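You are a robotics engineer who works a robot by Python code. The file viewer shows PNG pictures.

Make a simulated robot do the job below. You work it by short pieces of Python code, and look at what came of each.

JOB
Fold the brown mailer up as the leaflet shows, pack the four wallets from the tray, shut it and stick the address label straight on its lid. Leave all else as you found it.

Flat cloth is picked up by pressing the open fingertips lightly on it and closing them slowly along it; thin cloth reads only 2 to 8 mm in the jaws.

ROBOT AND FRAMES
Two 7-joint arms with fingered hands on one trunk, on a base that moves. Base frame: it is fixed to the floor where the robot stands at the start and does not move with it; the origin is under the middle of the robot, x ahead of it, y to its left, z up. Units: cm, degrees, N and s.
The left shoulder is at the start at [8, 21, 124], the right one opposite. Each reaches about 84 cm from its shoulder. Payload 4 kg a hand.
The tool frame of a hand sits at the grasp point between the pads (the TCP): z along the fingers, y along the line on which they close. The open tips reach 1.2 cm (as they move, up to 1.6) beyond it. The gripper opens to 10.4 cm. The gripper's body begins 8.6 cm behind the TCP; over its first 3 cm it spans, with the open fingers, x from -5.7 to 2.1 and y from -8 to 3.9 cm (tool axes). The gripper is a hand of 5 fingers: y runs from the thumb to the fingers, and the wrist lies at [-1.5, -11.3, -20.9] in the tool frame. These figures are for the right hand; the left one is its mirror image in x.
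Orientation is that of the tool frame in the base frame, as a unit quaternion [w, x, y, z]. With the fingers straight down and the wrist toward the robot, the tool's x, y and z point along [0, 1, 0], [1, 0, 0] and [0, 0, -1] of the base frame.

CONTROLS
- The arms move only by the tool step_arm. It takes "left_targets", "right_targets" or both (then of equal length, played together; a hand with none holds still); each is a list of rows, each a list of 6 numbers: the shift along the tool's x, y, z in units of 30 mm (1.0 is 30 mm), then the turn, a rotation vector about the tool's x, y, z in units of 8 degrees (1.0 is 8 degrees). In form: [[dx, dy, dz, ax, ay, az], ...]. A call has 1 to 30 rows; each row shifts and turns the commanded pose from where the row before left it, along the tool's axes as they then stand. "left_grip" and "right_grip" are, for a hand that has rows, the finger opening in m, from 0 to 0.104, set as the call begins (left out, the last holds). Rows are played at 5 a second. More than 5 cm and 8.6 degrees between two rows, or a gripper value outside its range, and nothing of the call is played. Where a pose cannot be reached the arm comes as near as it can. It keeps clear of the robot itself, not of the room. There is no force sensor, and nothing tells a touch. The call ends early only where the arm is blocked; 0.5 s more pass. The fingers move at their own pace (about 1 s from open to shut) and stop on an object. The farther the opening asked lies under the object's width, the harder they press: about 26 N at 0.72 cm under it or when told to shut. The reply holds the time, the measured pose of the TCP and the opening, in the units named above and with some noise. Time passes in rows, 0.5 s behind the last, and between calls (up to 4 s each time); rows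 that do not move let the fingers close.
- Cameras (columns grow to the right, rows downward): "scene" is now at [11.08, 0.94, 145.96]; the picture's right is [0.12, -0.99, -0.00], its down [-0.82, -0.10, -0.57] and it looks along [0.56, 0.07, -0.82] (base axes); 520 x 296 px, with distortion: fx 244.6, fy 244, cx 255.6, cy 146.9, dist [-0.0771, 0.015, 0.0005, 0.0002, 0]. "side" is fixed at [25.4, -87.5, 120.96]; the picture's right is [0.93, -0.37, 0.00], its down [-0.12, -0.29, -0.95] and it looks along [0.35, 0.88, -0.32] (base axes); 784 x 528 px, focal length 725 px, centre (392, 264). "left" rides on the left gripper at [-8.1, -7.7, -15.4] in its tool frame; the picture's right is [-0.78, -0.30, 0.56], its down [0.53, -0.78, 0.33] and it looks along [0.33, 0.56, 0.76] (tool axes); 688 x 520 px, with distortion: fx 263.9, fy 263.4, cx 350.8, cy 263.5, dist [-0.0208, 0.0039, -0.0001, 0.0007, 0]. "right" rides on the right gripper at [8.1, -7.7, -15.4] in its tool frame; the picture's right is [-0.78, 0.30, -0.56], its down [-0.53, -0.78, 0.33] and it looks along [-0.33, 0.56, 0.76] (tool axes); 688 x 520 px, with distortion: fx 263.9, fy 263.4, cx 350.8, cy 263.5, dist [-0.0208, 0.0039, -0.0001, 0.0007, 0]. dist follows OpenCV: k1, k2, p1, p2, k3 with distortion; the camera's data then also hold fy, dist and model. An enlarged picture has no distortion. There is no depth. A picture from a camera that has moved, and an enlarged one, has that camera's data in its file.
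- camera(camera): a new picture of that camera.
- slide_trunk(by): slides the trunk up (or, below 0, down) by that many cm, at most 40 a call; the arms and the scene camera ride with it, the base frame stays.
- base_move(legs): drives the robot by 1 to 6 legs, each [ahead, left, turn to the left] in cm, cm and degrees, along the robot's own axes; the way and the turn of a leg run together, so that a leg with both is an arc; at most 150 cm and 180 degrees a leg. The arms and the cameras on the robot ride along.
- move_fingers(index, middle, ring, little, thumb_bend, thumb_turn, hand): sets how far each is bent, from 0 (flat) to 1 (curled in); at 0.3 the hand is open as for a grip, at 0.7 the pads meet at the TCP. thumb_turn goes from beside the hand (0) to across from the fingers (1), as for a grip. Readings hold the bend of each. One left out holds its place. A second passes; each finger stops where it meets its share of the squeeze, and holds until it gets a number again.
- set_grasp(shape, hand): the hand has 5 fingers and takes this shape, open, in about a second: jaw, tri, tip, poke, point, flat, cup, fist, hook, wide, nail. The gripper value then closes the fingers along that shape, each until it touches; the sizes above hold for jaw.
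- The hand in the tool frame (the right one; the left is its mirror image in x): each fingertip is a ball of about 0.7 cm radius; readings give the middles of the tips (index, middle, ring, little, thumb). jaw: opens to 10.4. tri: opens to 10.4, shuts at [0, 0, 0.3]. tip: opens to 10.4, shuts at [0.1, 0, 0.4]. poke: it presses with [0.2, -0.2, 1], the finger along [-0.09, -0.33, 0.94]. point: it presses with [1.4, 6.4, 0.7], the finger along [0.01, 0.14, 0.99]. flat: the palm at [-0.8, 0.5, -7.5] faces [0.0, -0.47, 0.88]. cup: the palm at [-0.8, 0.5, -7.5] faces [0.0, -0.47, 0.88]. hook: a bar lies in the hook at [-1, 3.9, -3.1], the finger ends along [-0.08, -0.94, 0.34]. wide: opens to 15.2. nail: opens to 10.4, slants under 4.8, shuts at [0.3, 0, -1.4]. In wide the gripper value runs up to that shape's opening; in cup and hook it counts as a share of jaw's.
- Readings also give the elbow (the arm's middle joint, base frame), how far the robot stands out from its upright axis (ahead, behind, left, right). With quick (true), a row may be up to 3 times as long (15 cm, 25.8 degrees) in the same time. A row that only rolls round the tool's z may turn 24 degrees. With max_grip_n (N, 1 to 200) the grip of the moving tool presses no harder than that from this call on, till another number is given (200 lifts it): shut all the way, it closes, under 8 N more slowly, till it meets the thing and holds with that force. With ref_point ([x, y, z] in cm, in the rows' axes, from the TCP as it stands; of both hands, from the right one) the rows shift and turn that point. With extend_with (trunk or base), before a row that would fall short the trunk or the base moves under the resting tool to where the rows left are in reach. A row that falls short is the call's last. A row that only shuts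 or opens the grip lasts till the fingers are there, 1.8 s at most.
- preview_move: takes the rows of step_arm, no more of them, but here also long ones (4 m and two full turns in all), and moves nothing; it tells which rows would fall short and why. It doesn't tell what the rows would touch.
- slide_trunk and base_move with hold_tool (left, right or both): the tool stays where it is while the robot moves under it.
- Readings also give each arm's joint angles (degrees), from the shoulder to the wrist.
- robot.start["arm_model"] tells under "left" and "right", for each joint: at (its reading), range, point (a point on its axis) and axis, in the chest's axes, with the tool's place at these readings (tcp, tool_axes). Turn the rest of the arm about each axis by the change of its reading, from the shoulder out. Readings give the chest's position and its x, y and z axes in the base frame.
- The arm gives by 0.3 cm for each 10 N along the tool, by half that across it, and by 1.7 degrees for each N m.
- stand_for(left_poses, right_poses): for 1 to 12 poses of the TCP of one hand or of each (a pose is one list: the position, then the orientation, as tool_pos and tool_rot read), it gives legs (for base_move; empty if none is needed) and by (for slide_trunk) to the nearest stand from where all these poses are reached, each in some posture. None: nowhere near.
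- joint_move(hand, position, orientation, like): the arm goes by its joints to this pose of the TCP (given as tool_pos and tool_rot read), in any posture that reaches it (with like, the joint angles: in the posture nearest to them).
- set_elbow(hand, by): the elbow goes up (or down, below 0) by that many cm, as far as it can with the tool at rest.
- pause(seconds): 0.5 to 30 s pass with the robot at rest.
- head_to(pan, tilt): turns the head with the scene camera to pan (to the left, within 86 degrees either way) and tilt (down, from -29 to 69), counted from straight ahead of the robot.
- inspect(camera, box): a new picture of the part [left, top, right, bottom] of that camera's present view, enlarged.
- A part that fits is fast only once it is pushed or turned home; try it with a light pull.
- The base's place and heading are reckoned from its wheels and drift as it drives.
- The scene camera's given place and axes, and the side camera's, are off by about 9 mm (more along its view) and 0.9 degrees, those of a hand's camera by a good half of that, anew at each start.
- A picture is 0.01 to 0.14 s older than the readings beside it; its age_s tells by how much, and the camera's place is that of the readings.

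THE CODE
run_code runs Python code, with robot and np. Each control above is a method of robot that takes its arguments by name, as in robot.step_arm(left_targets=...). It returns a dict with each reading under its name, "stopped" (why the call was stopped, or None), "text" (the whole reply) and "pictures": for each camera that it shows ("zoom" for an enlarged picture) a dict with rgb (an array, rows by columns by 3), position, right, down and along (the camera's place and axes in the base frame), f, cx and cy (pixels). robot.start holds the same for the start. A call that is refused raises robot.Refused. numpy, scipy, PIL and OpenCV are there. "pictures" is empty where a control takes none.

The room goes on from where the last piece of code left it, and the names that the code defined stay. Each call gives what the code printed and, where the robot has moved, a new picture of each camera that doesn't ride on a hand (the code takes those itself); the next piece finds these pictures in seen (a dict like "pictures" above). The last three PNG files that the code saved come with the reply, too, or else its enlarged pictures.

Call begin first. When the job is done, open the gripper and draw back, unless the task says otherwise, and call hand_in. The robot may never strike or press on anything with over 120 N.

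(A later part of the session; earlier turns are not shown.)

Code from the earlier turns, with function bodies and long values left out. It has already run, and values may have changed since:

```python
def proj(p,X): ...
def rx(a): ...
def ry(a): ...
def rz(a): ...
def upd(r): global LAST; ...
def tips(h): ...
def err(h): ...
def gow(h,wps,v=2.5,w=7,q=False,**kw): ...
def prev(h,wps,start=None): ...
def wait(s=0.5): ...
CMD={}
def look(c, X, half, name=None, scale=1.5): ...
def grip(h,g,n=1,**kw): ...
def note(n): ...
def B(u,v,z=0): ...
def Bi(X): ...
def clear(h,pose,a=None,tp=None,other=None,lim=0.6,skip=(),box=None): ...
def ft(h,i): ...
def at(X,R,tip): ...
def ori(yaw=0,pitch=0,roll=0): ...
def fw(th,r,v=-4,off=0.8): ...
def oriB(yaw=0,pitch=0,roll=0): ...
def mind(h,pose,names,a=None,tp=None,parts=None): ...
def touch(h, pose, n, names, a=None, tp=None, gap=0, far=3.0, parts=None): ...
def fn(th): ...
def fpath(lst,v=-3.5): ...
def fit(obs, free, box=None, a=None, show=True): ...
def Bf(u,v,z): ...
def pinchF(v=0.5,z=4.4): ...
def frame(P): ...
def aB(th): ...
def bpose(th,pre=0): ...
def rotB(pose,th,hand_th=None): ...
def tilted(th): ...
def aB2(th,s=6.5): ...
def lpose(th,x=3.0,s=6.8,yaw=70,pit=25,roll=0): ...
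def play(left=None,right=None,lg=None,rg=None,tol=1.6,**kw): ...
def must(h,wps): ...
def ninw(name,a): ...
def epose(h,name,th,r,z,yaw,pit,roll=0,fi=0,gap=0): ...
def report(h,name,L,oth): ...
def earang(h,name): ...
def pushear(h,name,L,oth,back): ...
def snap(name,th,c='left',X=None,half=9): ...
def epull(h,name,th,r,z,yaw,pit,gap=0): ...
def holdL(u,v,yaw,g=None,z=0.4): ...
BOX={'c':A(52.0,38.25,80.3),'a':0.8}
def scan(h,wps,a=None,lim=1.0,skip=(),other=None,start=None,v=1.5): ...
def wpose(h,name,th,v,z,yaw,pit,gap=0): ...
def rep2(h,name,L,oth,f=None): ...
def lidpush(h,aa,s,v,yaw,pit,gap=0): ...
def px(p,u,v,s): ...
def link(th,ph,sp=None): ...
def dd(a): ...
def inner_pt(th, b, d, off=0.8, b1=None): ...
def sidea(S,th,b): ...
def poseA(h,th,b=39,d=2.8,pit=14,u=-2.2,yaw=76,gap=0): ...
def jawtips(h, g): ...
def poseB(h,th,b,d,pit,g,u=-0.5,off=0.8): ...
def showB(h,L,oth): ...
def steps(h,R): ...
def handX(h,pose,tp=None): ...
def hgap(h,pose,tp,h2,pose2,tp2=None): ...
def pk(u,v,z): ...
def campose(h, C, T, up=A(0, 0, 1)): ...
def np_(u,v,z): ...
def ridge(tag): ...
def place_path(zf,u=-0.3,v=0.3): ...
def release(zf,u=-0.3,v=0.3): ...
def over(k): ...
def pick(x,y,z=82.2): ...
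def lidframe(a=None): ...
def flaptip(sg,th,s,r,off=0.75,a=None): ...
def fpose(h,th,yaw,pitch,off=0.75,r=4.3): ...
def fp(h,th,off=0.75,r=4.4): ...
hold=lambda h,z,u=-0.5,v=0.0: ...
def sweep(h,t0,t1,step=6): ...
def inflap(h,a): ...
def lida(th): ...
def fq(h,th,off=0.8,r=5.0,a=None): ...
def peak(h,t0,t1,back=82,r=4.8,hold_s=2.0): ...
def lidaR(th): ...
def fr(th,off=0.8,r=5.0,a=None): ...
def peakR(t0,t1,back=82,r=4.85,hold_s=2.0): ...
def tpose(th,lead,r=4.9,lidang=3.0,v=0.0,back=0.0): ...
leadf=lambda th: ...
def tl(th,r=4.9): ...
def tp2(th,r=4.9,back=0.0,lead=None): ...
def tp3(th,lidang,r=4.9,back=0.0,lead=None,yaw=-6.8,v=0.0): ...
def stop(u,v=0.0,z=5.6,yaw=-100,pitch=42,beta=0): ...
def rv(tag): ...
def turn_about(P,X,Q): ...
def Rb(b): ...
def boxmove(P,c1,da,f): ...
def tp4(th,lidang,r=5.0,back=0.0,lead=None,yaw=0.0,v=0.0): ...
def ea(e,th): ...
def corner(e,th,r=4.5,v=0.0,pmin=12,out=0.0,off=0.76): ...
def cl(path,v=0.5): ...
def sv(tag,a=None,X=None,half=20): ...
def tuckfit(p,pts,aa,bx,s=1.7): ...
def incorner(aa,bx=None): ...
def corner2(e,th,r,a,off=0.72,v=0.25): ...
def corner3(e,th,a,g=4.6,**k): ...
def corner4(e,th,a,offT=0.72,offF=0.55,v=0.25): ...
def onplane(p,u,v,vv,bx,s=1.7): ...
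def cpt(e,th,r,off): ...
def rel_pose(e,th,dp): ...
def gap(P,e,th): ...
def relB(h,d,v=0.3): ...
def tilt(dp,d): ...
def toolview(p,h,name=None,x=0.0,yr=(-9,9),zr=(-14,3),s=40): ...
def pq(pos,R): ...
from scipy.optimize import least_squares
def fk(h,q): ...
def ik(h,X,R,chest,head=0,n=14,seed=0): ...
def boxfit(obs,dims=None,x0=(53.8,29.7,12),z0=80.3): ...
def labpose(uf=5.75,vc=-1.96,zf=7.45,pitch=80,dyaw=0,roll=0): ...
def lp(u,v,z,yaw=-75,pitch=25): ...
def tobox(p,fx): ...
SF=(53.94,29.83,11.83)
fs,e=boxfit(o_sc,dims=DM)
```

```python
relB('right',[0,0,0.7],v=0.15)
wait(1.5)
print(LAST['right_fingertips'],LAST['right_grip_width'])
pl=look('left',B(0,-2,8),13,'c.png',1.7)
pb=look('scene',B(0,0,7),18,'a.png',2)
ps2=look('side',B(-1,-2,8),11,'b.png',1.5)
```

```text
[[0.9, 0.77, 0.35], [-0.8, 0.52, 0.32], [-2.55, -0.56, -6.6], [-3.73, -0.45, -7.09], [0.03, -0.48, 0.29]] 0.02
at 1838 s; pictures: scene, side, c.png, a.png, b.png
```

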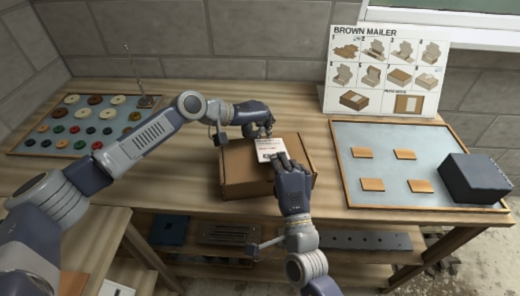

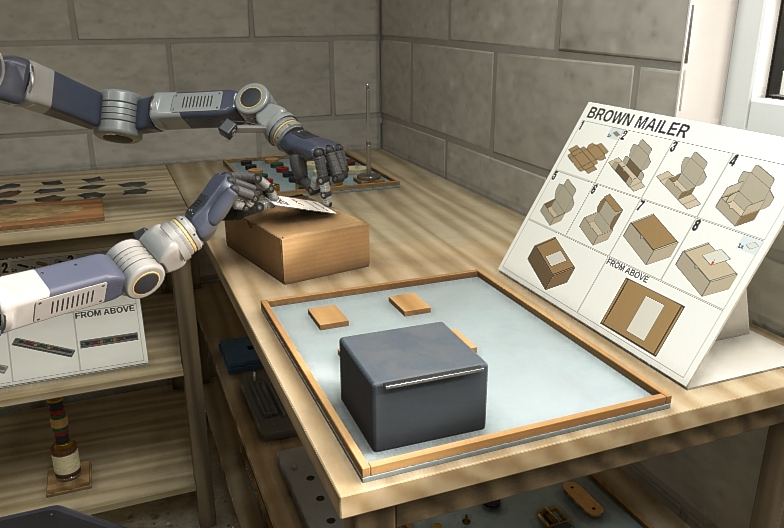

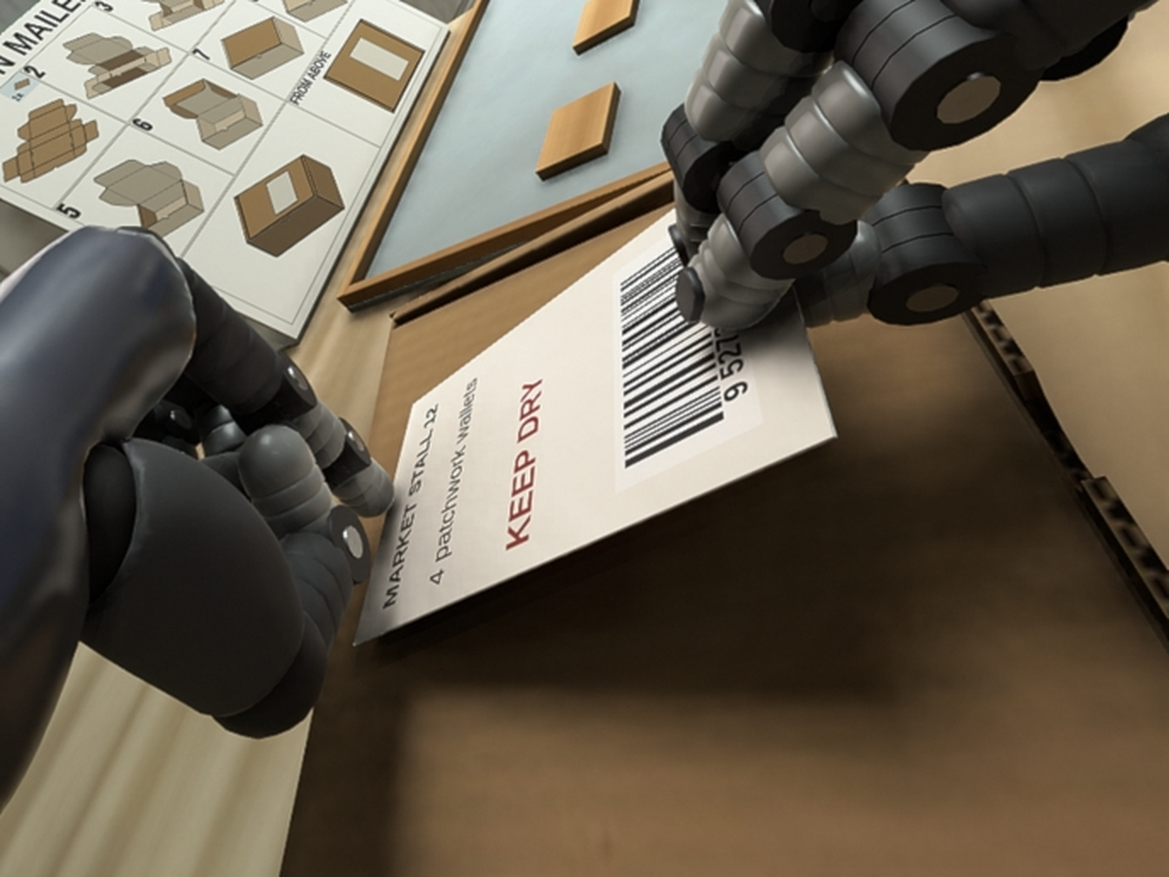

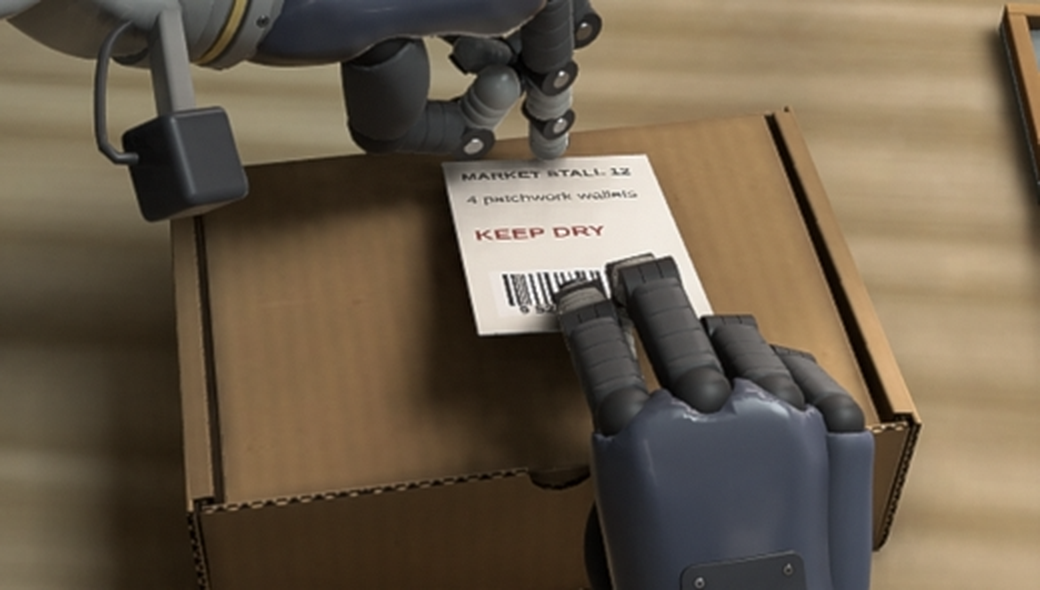

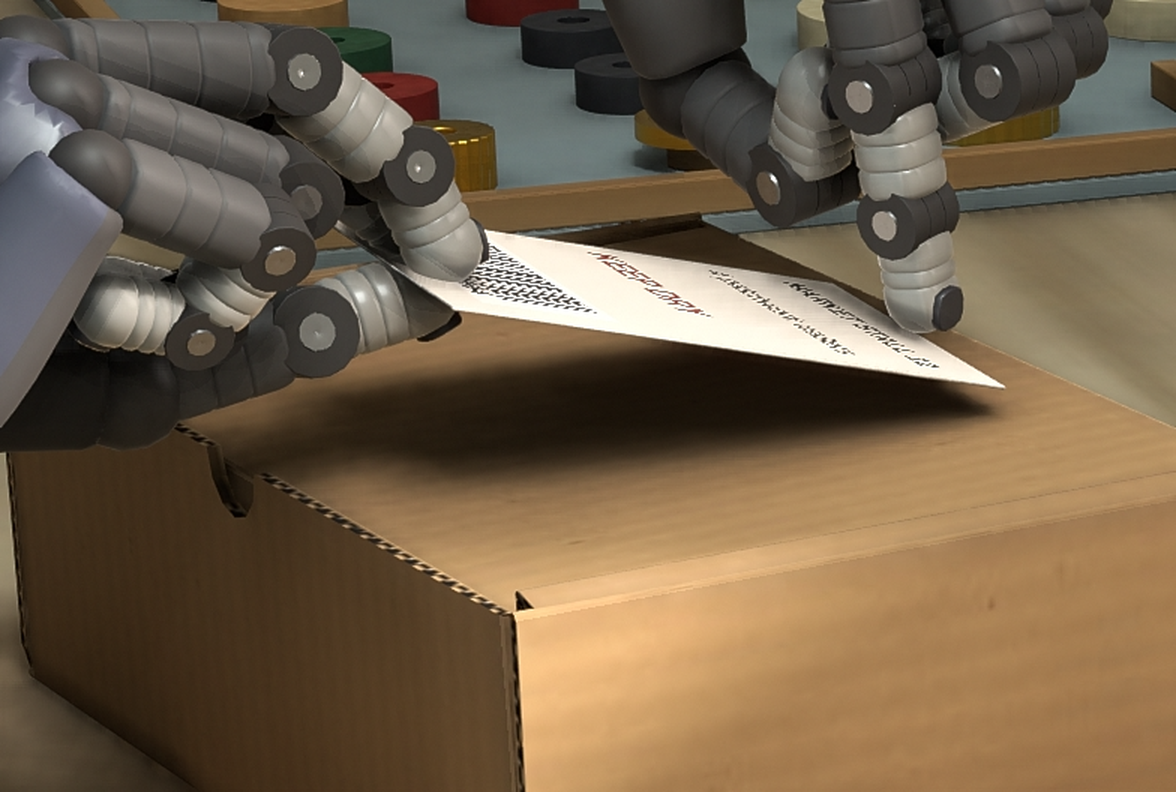

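```python
LW,LL=7.62,11.47
LK={'FL':np.array([0,LW/2,0]),'FR':np.array([0,-LW/2,0]),'NL':np.array([-LL,LW/2,0]),'NR':np.array([-LL,-LW/2,0])}
def labR(x): return rz(x[3])@rx(x[5])@ry(x[4])
def labfit(obs,x0=(5.7,-2,7.6,0,15,0)):
    def f(x):
        out=[]
        for p,sc,k,u,v in obs:
            X=x[:3]+labR(x)@LK[k]
            if p['cam']=='left': X=X+np.array([x[6],x[7],0])
            out+=list((proj(p,X)[0]*sc-np.array([u,v]))*np.linalg.norm(X-p['position'])/p['f']/sc)
        return np.r_[out,0.01*x[6:8]]
    s=least_squares(f,list(x0)+[0,0]); return s.x.round(2),np.abs(s.fun).max().round(2)
qs=tobox(pb,fs); qd=tobox(ps2,SF); ql=tobox(pl,fs)
obs=[(qs,2,'FL',442,162),(qs,2,'FR',647,154),(qs,2,'NL',479,335),(qd,1.5,'FR',1005,388),(qd,1.5,'FL',836,284),(qd,1.5,'NR',457,311),(ql,1.7,'FL',353,646),(ql,1.7,'FR',413,403),(ql,1.7,'NL',837,436)]
xl,e=labfit(obs); print(xl,e)
def labmove(xl,tgt):
    Qb=rz(fs[2]); c=np.array([fs[0],fs[1],80.3]); D=Qb@labR(tgt)@labR(xl).T@Qb.T
    X0=c+Qb@np.array(xl[:3]); X1=c+Qb@np.array(tgt[:3]); Pc=CMD['right']
    return (X1+D@(Pc[0]-X0),D@Pc[1])
w1=labmove(xl,(5.85,-1.96,8.0,0,xl[4],0)); print(Bi(w1[0]),Bi(CMD['right'][0]))
print(prev('right',[w1])[:60])
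```

```text
[ 5.59 -1.93  8.16 -2.91 15.7   2.48  0.05  0.26] 0.09
[-4.59 -2.29 10.7 ] [-4.86 -1.85 10.85]
every row is in reach
right fingertips at the last pose, as
at 1838 s; pictures: scene, side
```

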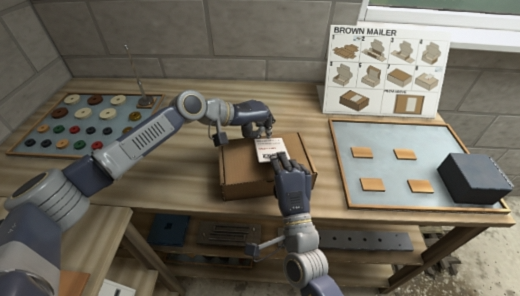

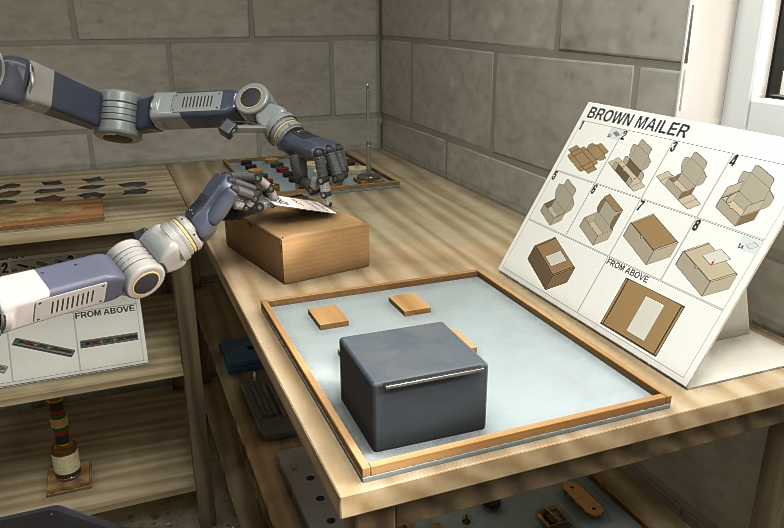

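```python
relB('left',[0,0,0.5],v=0.2)
w1=labmove(xl,(5.88,-2.03,8.0,0,xl[4],0)); w2=labmove(xl,(5.88,-2.03,7.5,0,xl[4],0))
gow('right',[w1],v=0.1,w=0.6)
gow('right',[w2],v=0.1,w=0.6)
print(LAST['right_joint angles'])
pl=look('left',B(0,-2,8),13,'c.png',1.7)
pb=look('scene',B(0,0,7),18,'a.png',2)
ps2=look('side',B(-1,-2,8),11,'b.png',1.5)
```

```text
right at [49.48 26.51 91.08] err [ 0.03 -0.04 -0.02] 0.4
right at [49.32 26.63 90.48] err [-0.13  0.08 -0.12] 0.32
[-29.5, -6.6, 4.4, 95.2, -162.1, -28.0, 155.9]
at 1842 s; pictures: scene, side, c.png, a.png, b.png
```

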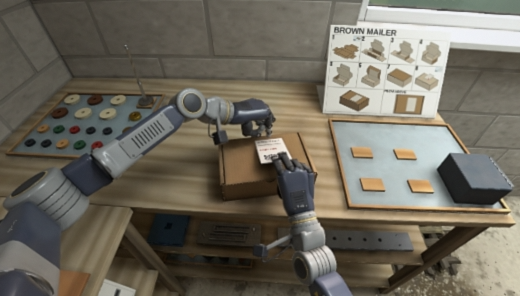

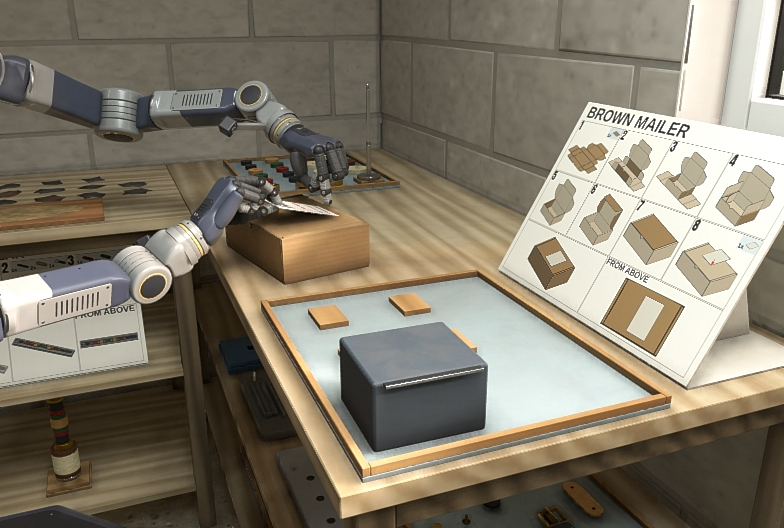

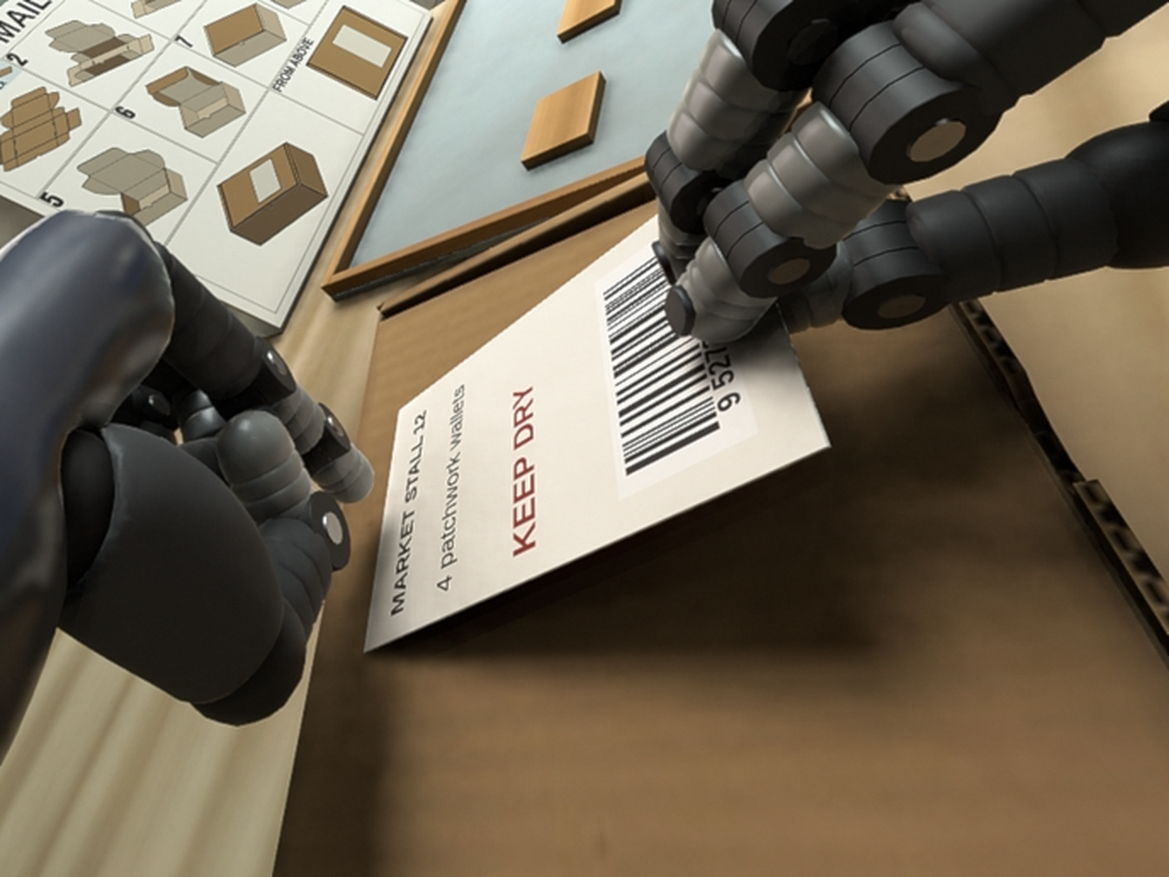

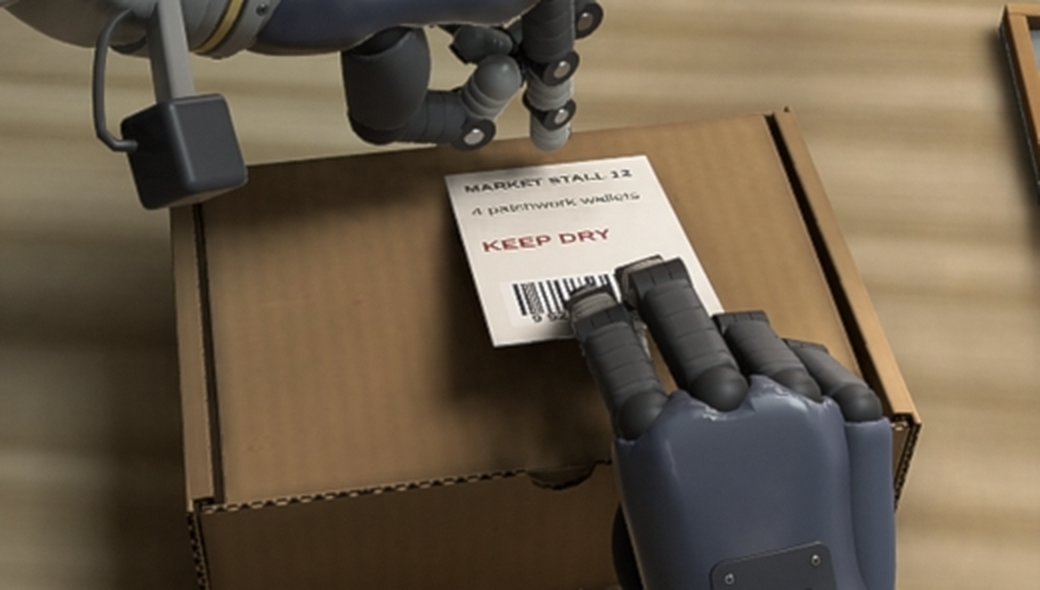

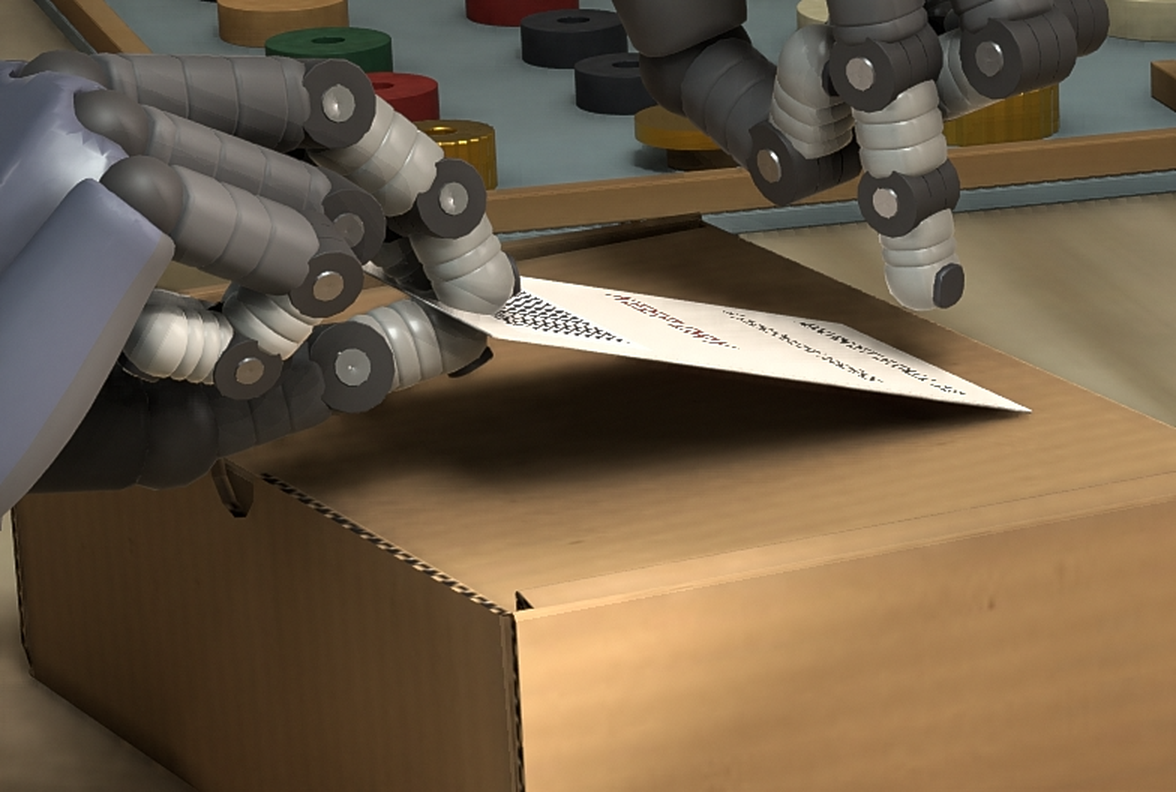

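```python
qs=tobox(pb,fs); qd=tobox(ps2,SF); ql=tobox(pl,fs)
obs=[(qs,2,'FL',444,176),(qs,2,'FR',646,155),(qs,2,'NL',495,346),(qd,1.5,'FR',1032,411),(qd,1.5,'FL',845,324),(qd,1.5,'NR',497,338),(ql,1.7,'FL',364,653),(ql,1.7,'FR',399,408),(ql,1.7,'NL',831,446)]
xl,e=labfit(obs); print(xl,e)
Pc=CMD['right']; Qb=rz(BOX['a'])
print(prev('right',[(Pc[0]+Qb@np.array([-2.5,0,-0.2]),Pc[1]),(Pc[0]+Qb@np.array([-6,0,2]),Pc[1])])[:80])
assert abs(xl[3])<1.0 and abs(xl[1]+2)<0.3 and abs(xl[0]-5.8)<0.3
gow('left',[lp(5.15,-2.15,8.4)],v=0.25)
gow('left',[lp(5.15,-2.15,7.97)],v=0.07)
print(LAST['left_fingertips'][0],Bi(tips('left')[0]))
grip('right',1.0,8,max_grip_n=200)
wait(2)
print(LAST['right_fingertips'],LAST['right_grip_width'],LAST['left_fingertips'][0])
pl=look('left',B(0,-2,8),13,'c.png',1.7)
pb=look('scene',B(0,0,7),18,'a.png',2)
ps2=look('side',B(-1,-2,8),11,'b.png',1.5)
```

```text
[ 5.88 -2.05  7.53  0.   15.8   0.07  0.26  0.13] 0.08
every row is in reach
right fingertips at the last pose, as now bent (base frame
left at [59.17 29.11 88.96] err [ 0.05  0.18 -0.08] 0.22
left at [59.07 29.34 88.63] err [-0.05  0.41  0.02] 0.42
[-0.22, 0.05, 0.31] [ 5.25 -1.79  7.97]
[[0.93, 1.25, 0.41], [-0.76, 1.25, 0.36], [-2.49, -0.68, -5.51], [-3.56, -0.78, -6.17], [-0.01, -1.28, 0.28]] 0.97 [-0.31, -0.34, 0.2]
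at 1849 s; pictures: scene, side, c.png, a.png, b.png
```

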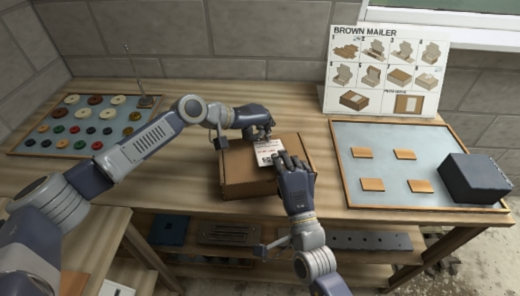

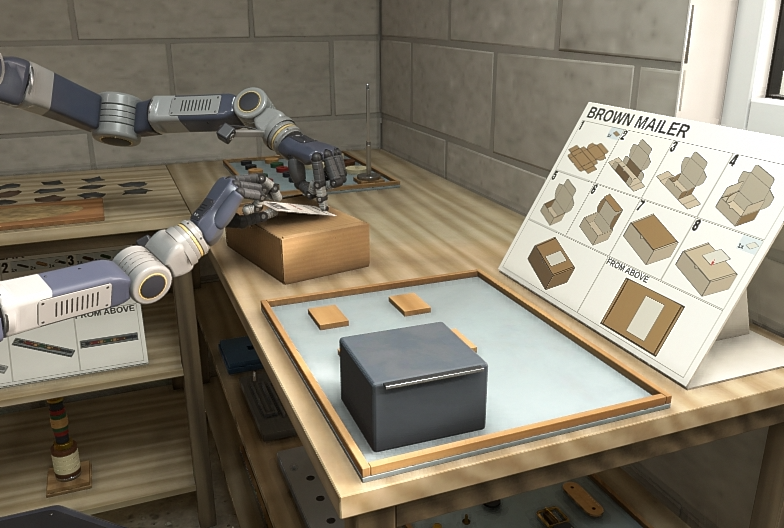

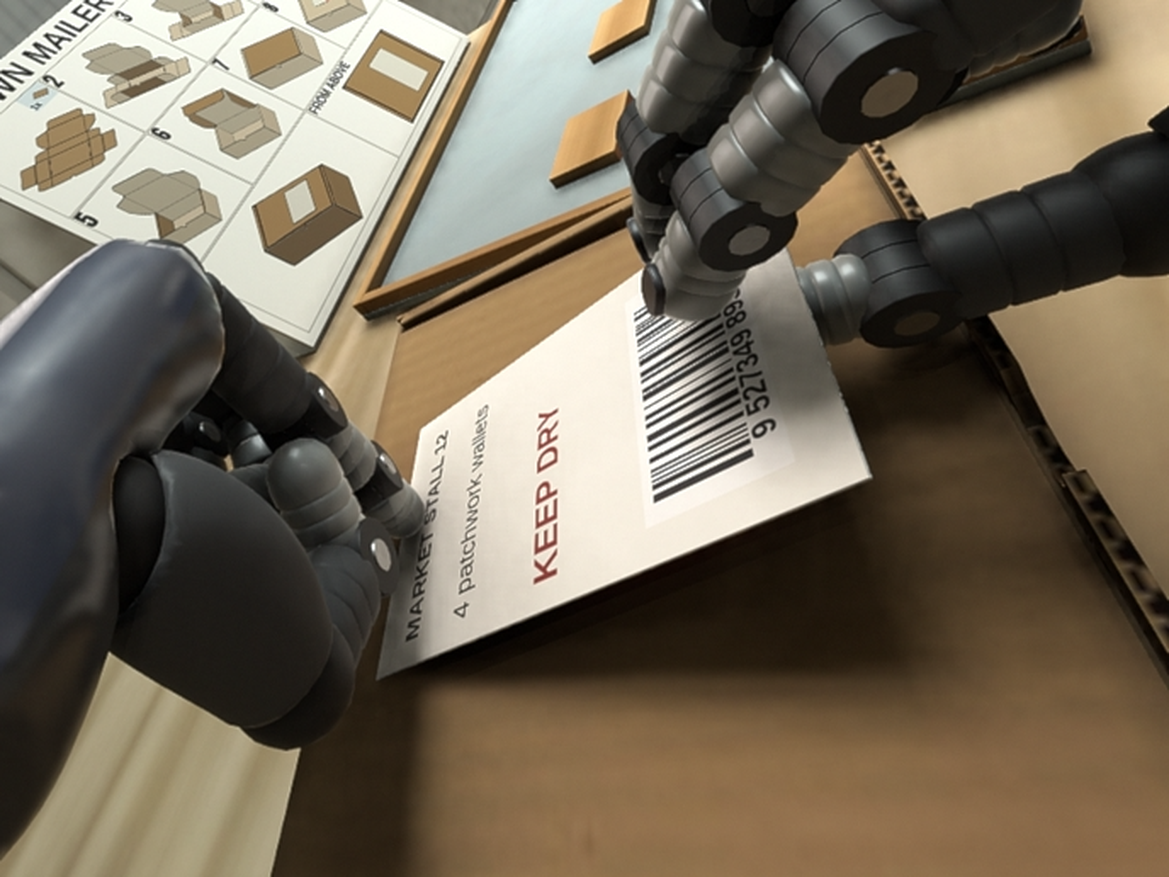

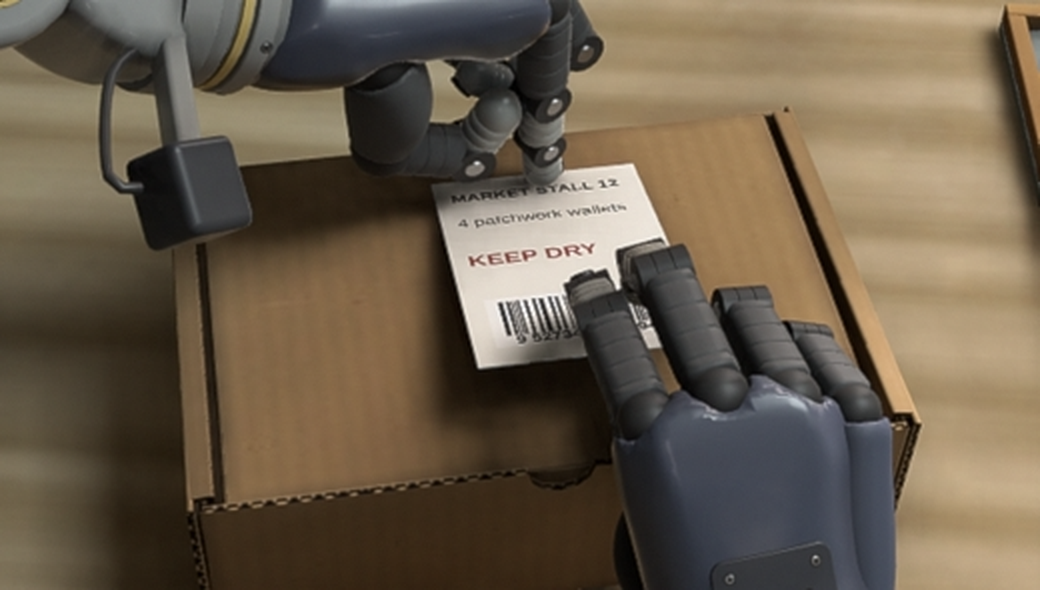

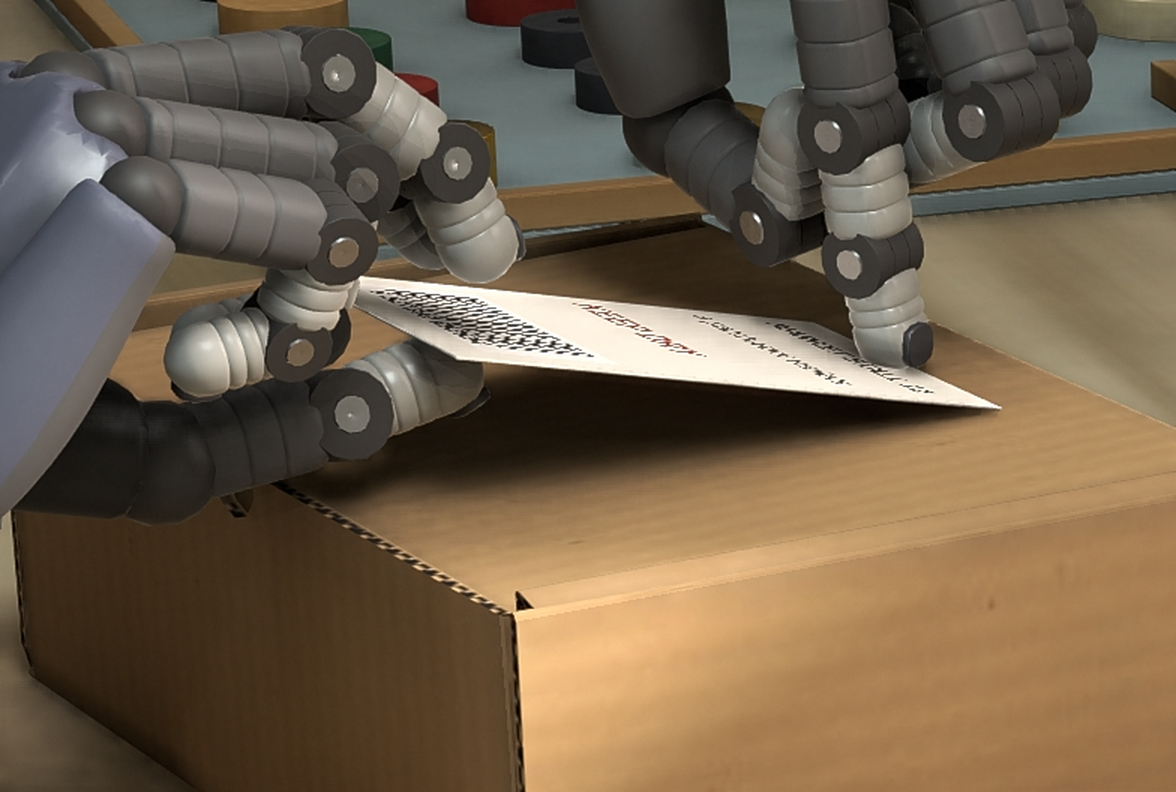

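```python
qs=tobox(pb,fs); qd=tobox(ps2,SF); ql=tobox(pl,fs)
obs=[(qs,2,'FL',431,184),(qs,2,'FR',633,164),(qs,2,'NL',478,369),(qd,1.5,'FR',1001,408),(qd,1.5,'FL',812,321),(qd,1.5,'NR',458,359),(ql,1.7,'FL',377,679),(ql,1.7,'FR',421,429),(ql,1.7,'NL',872,479)]
xl,e=labfit(obs); print(xl,e)
print(LAST['left_bend'],LAST['left_grip_width'])
d=np.array([5.8-xl[0],-2.0-xl[1],0]); print(d)
Qb=rz(BOX['a'])
def both(dl,dr,n=8):
    Pl,Pr=CMD['left'],CMD['right']
    play(left=[(Pl[0]+Qb@np.array(dl)*(k+1)/n,Pl[1]) for k in range(n)],right=[(Pr[0]+Qb@np.array(dr)*(k+1)/n,Pr[1]) for k in range(n)])
both(d+[0,0,-0.06],d*[0.6,1,0]+[0,0,0.05])
wait(1)
print(LAST['left_fingertips'][0],LAST['right_joint angles'],err('left'),err('right'))
pl=look('left',B(0,-2,8),13,'c.png',1.7)
pb=look('scene',B(0,0,7),18,'a.png',2)
ps2=look('side',B(-1,-2,8),11,'b.png',1.5)
```

```text
[ 5.5  -1.47  7.51 -0.13 13.59  0.12  0.2   0.23] 0.07
[0.71, 0.93, 0.95, 0.96, 1.0, 1.0] 0.02
[ 0.3  -0.53  0.  ]
[-0.18, 0.15, 0.34] [-50.4, -7.1, 24.1, 95.2, -157.3, -28.3, 153.1] (array([ 0.19,  0.34, -0.11]), np.float64(0.16)) (array([-0.07, -0.11, -0.06]), np.float64(0.4))
at 1853 s; pictures: scene, side, c.png, a.png, b.png
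```

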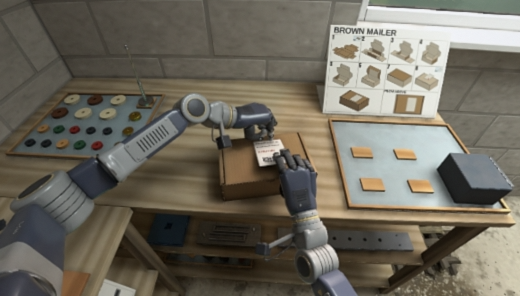

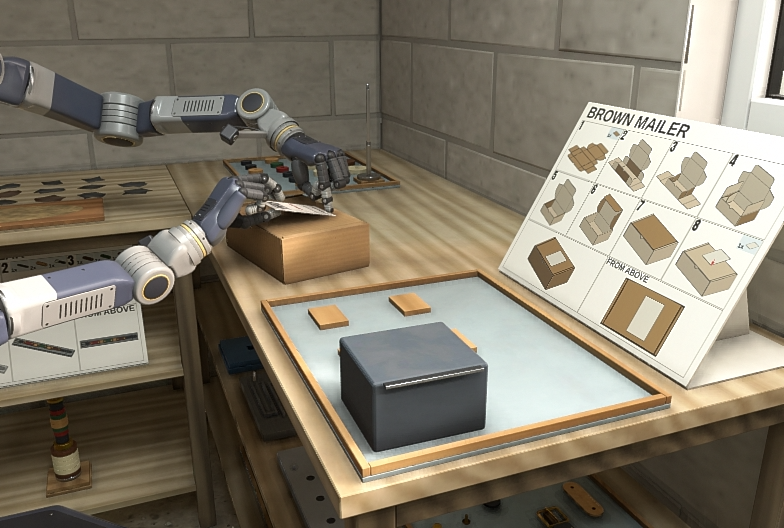

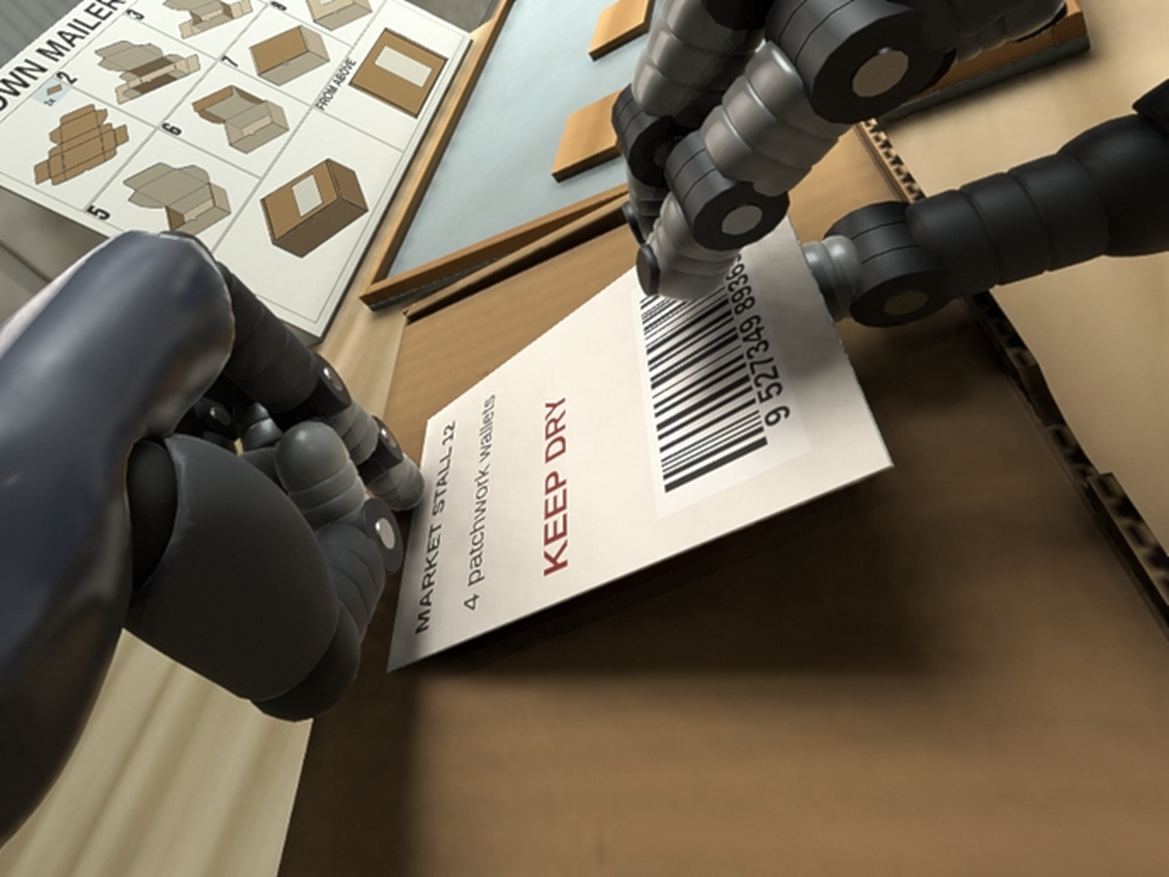

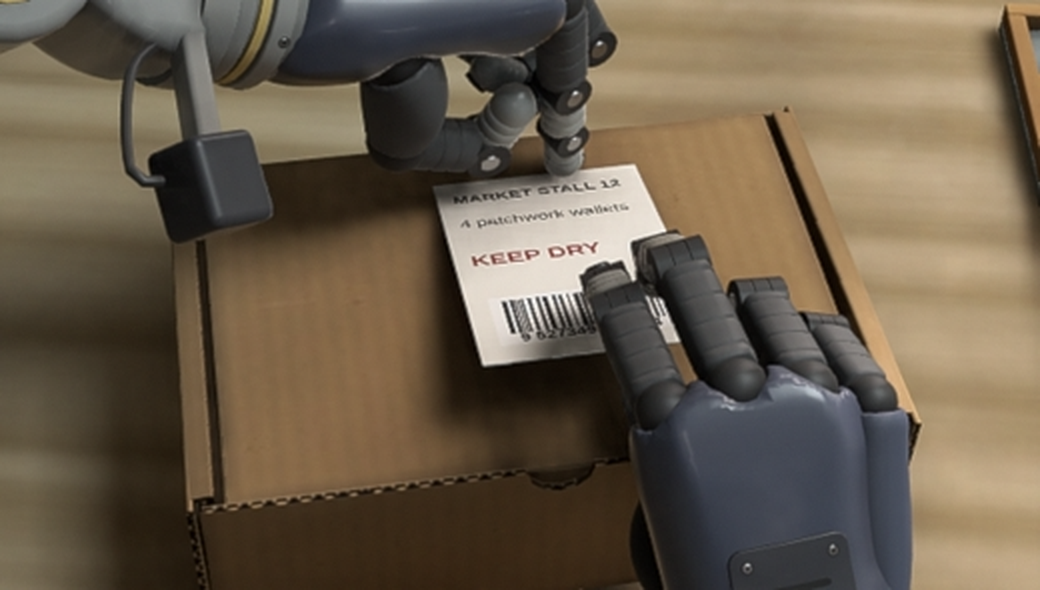

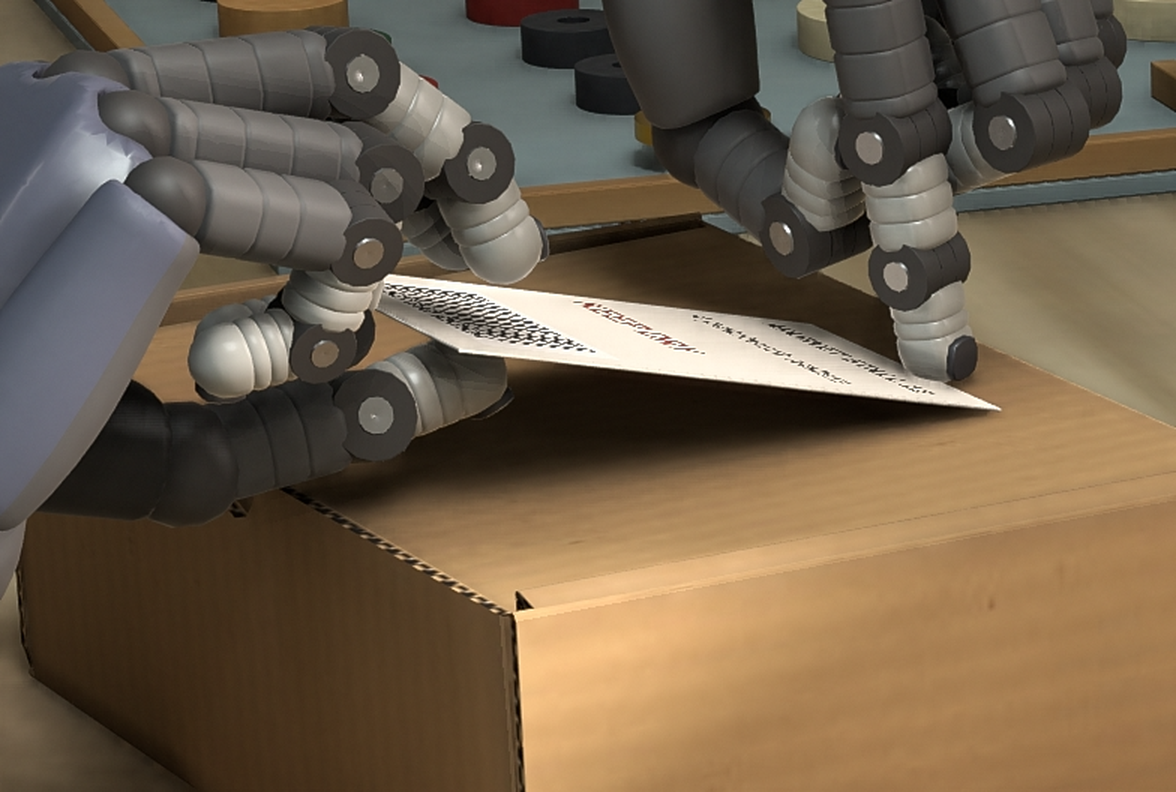

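```python
relB('left',[0,0,1.0],v=0.2)
ps_a=look('side',B(-1,-2,8),11,'a.png',1.5)
relB('right',[-0.6,0,0],v=0.15)
ps2=look('side',B(-1,-2,8),11,'b.png',1.5)
pb=look('scene',B(0,0,7),18,'c.png',2)
```

```text
at 1855 s; pictures: scene, side, a.png, b.png, c.png
```

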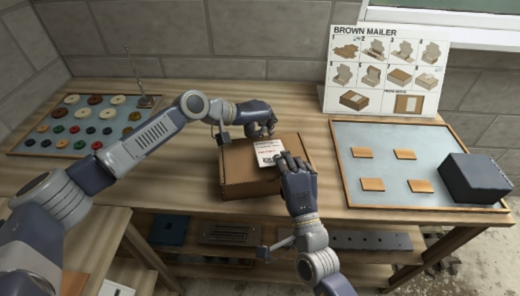

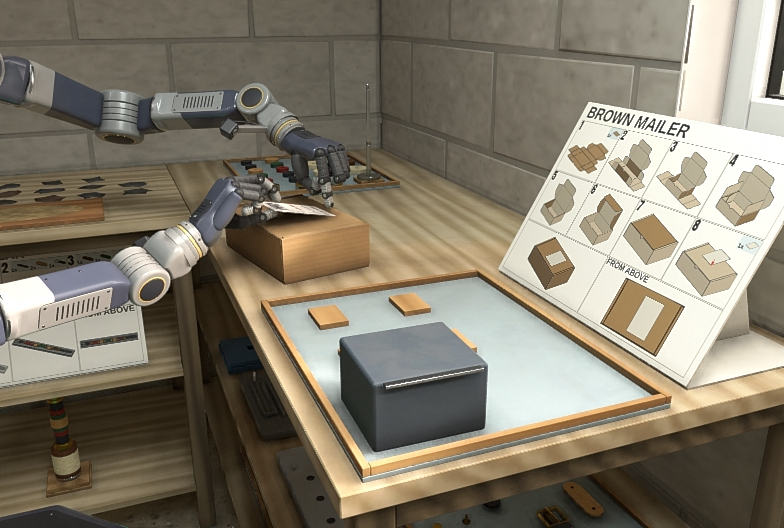

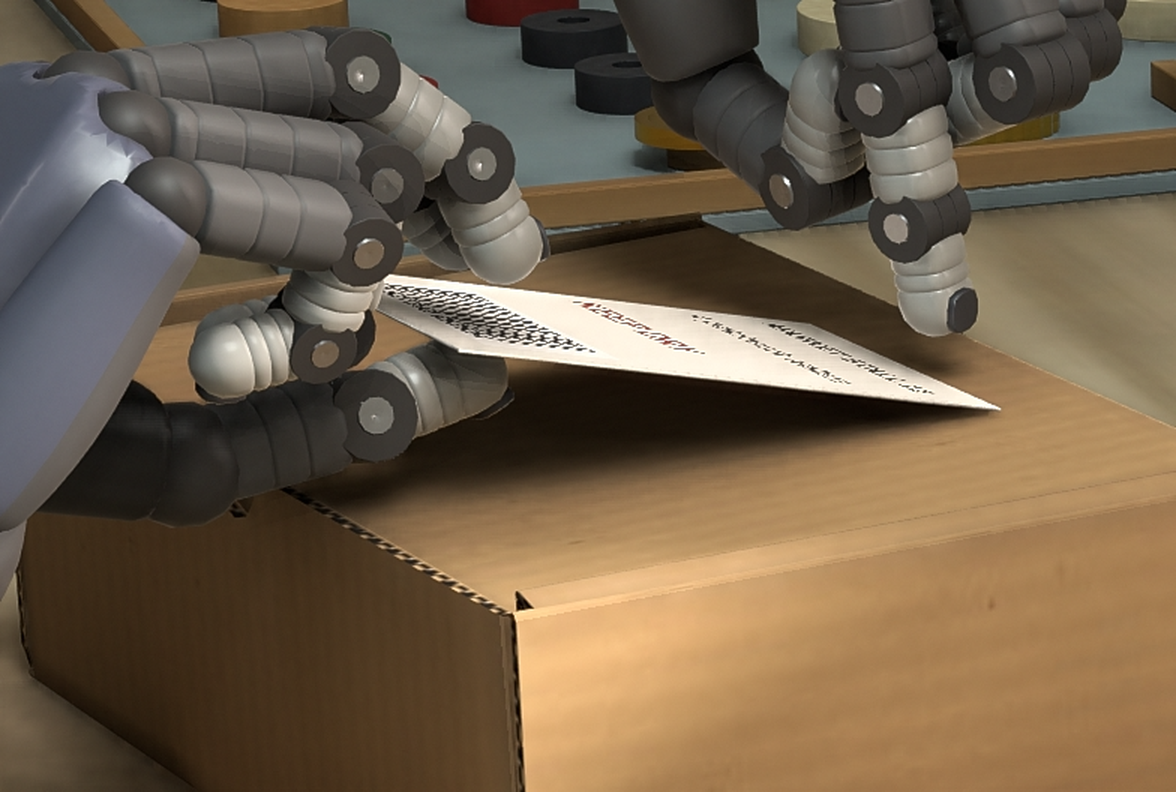

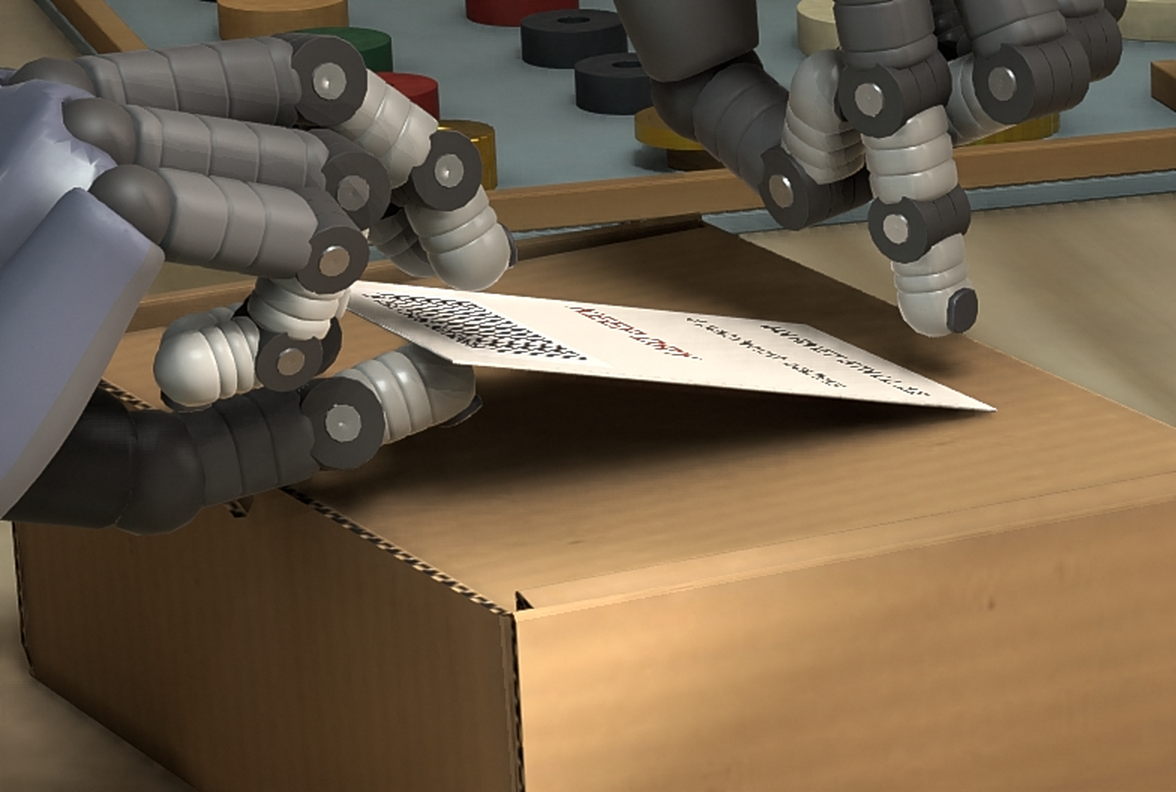

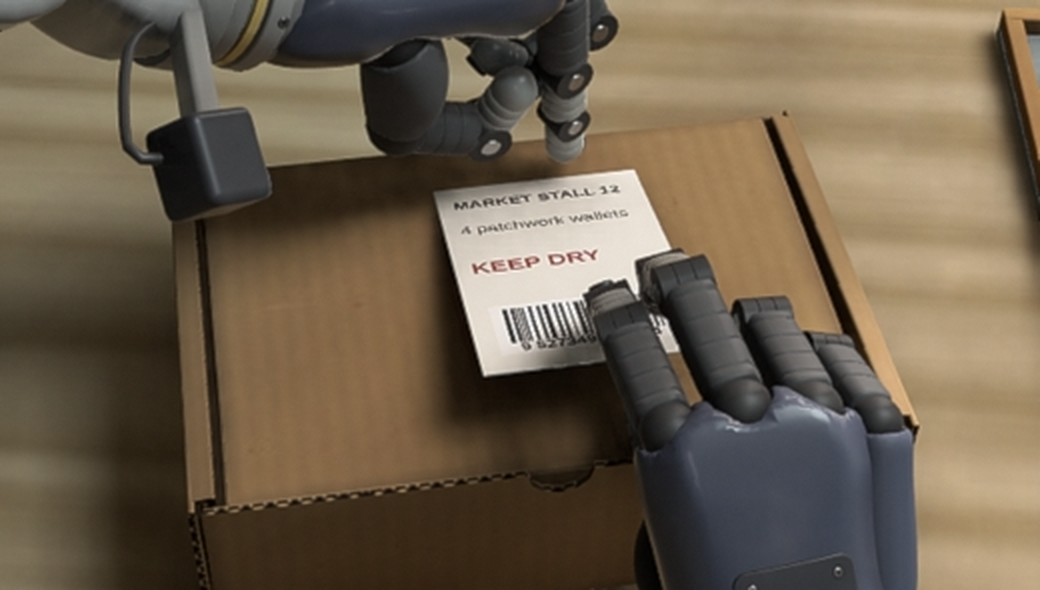

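```python
relB('left',[0,0,1.0],v=0.3)
relB('right',[0.15,0.9,0],v=0.15)
grip('right',0,8,max_grip_n=8)
relB('right',[0,0,0.7],v=0.15)
wait(2)
print(LAST['right_fingertips'],LAST['right_grip_width'],LAST['right_joint angles'])
pl=look('left',B(0,-2,8),13,'c.png',1.7)
pb=look('scene',B(0,0,7),18,'a.png',2)
ps2=look('side',B(-1,-2,8),11,'b.png',1.5)
```

```text
[[0.76, 0.58, 0.39], [-0.89, 0.55, 0.44], [-2.49, -0.39, -6.59], [-3.72, -0.56, -6.99], [-0.11, -0.64, 0.25]] 0.0 [-65.1, -8.5, 34.5, 96.8, -147.0, -29.2, 143.6]
at 1863 s; pictures: scene, side, c.png, a.png, b.png
```

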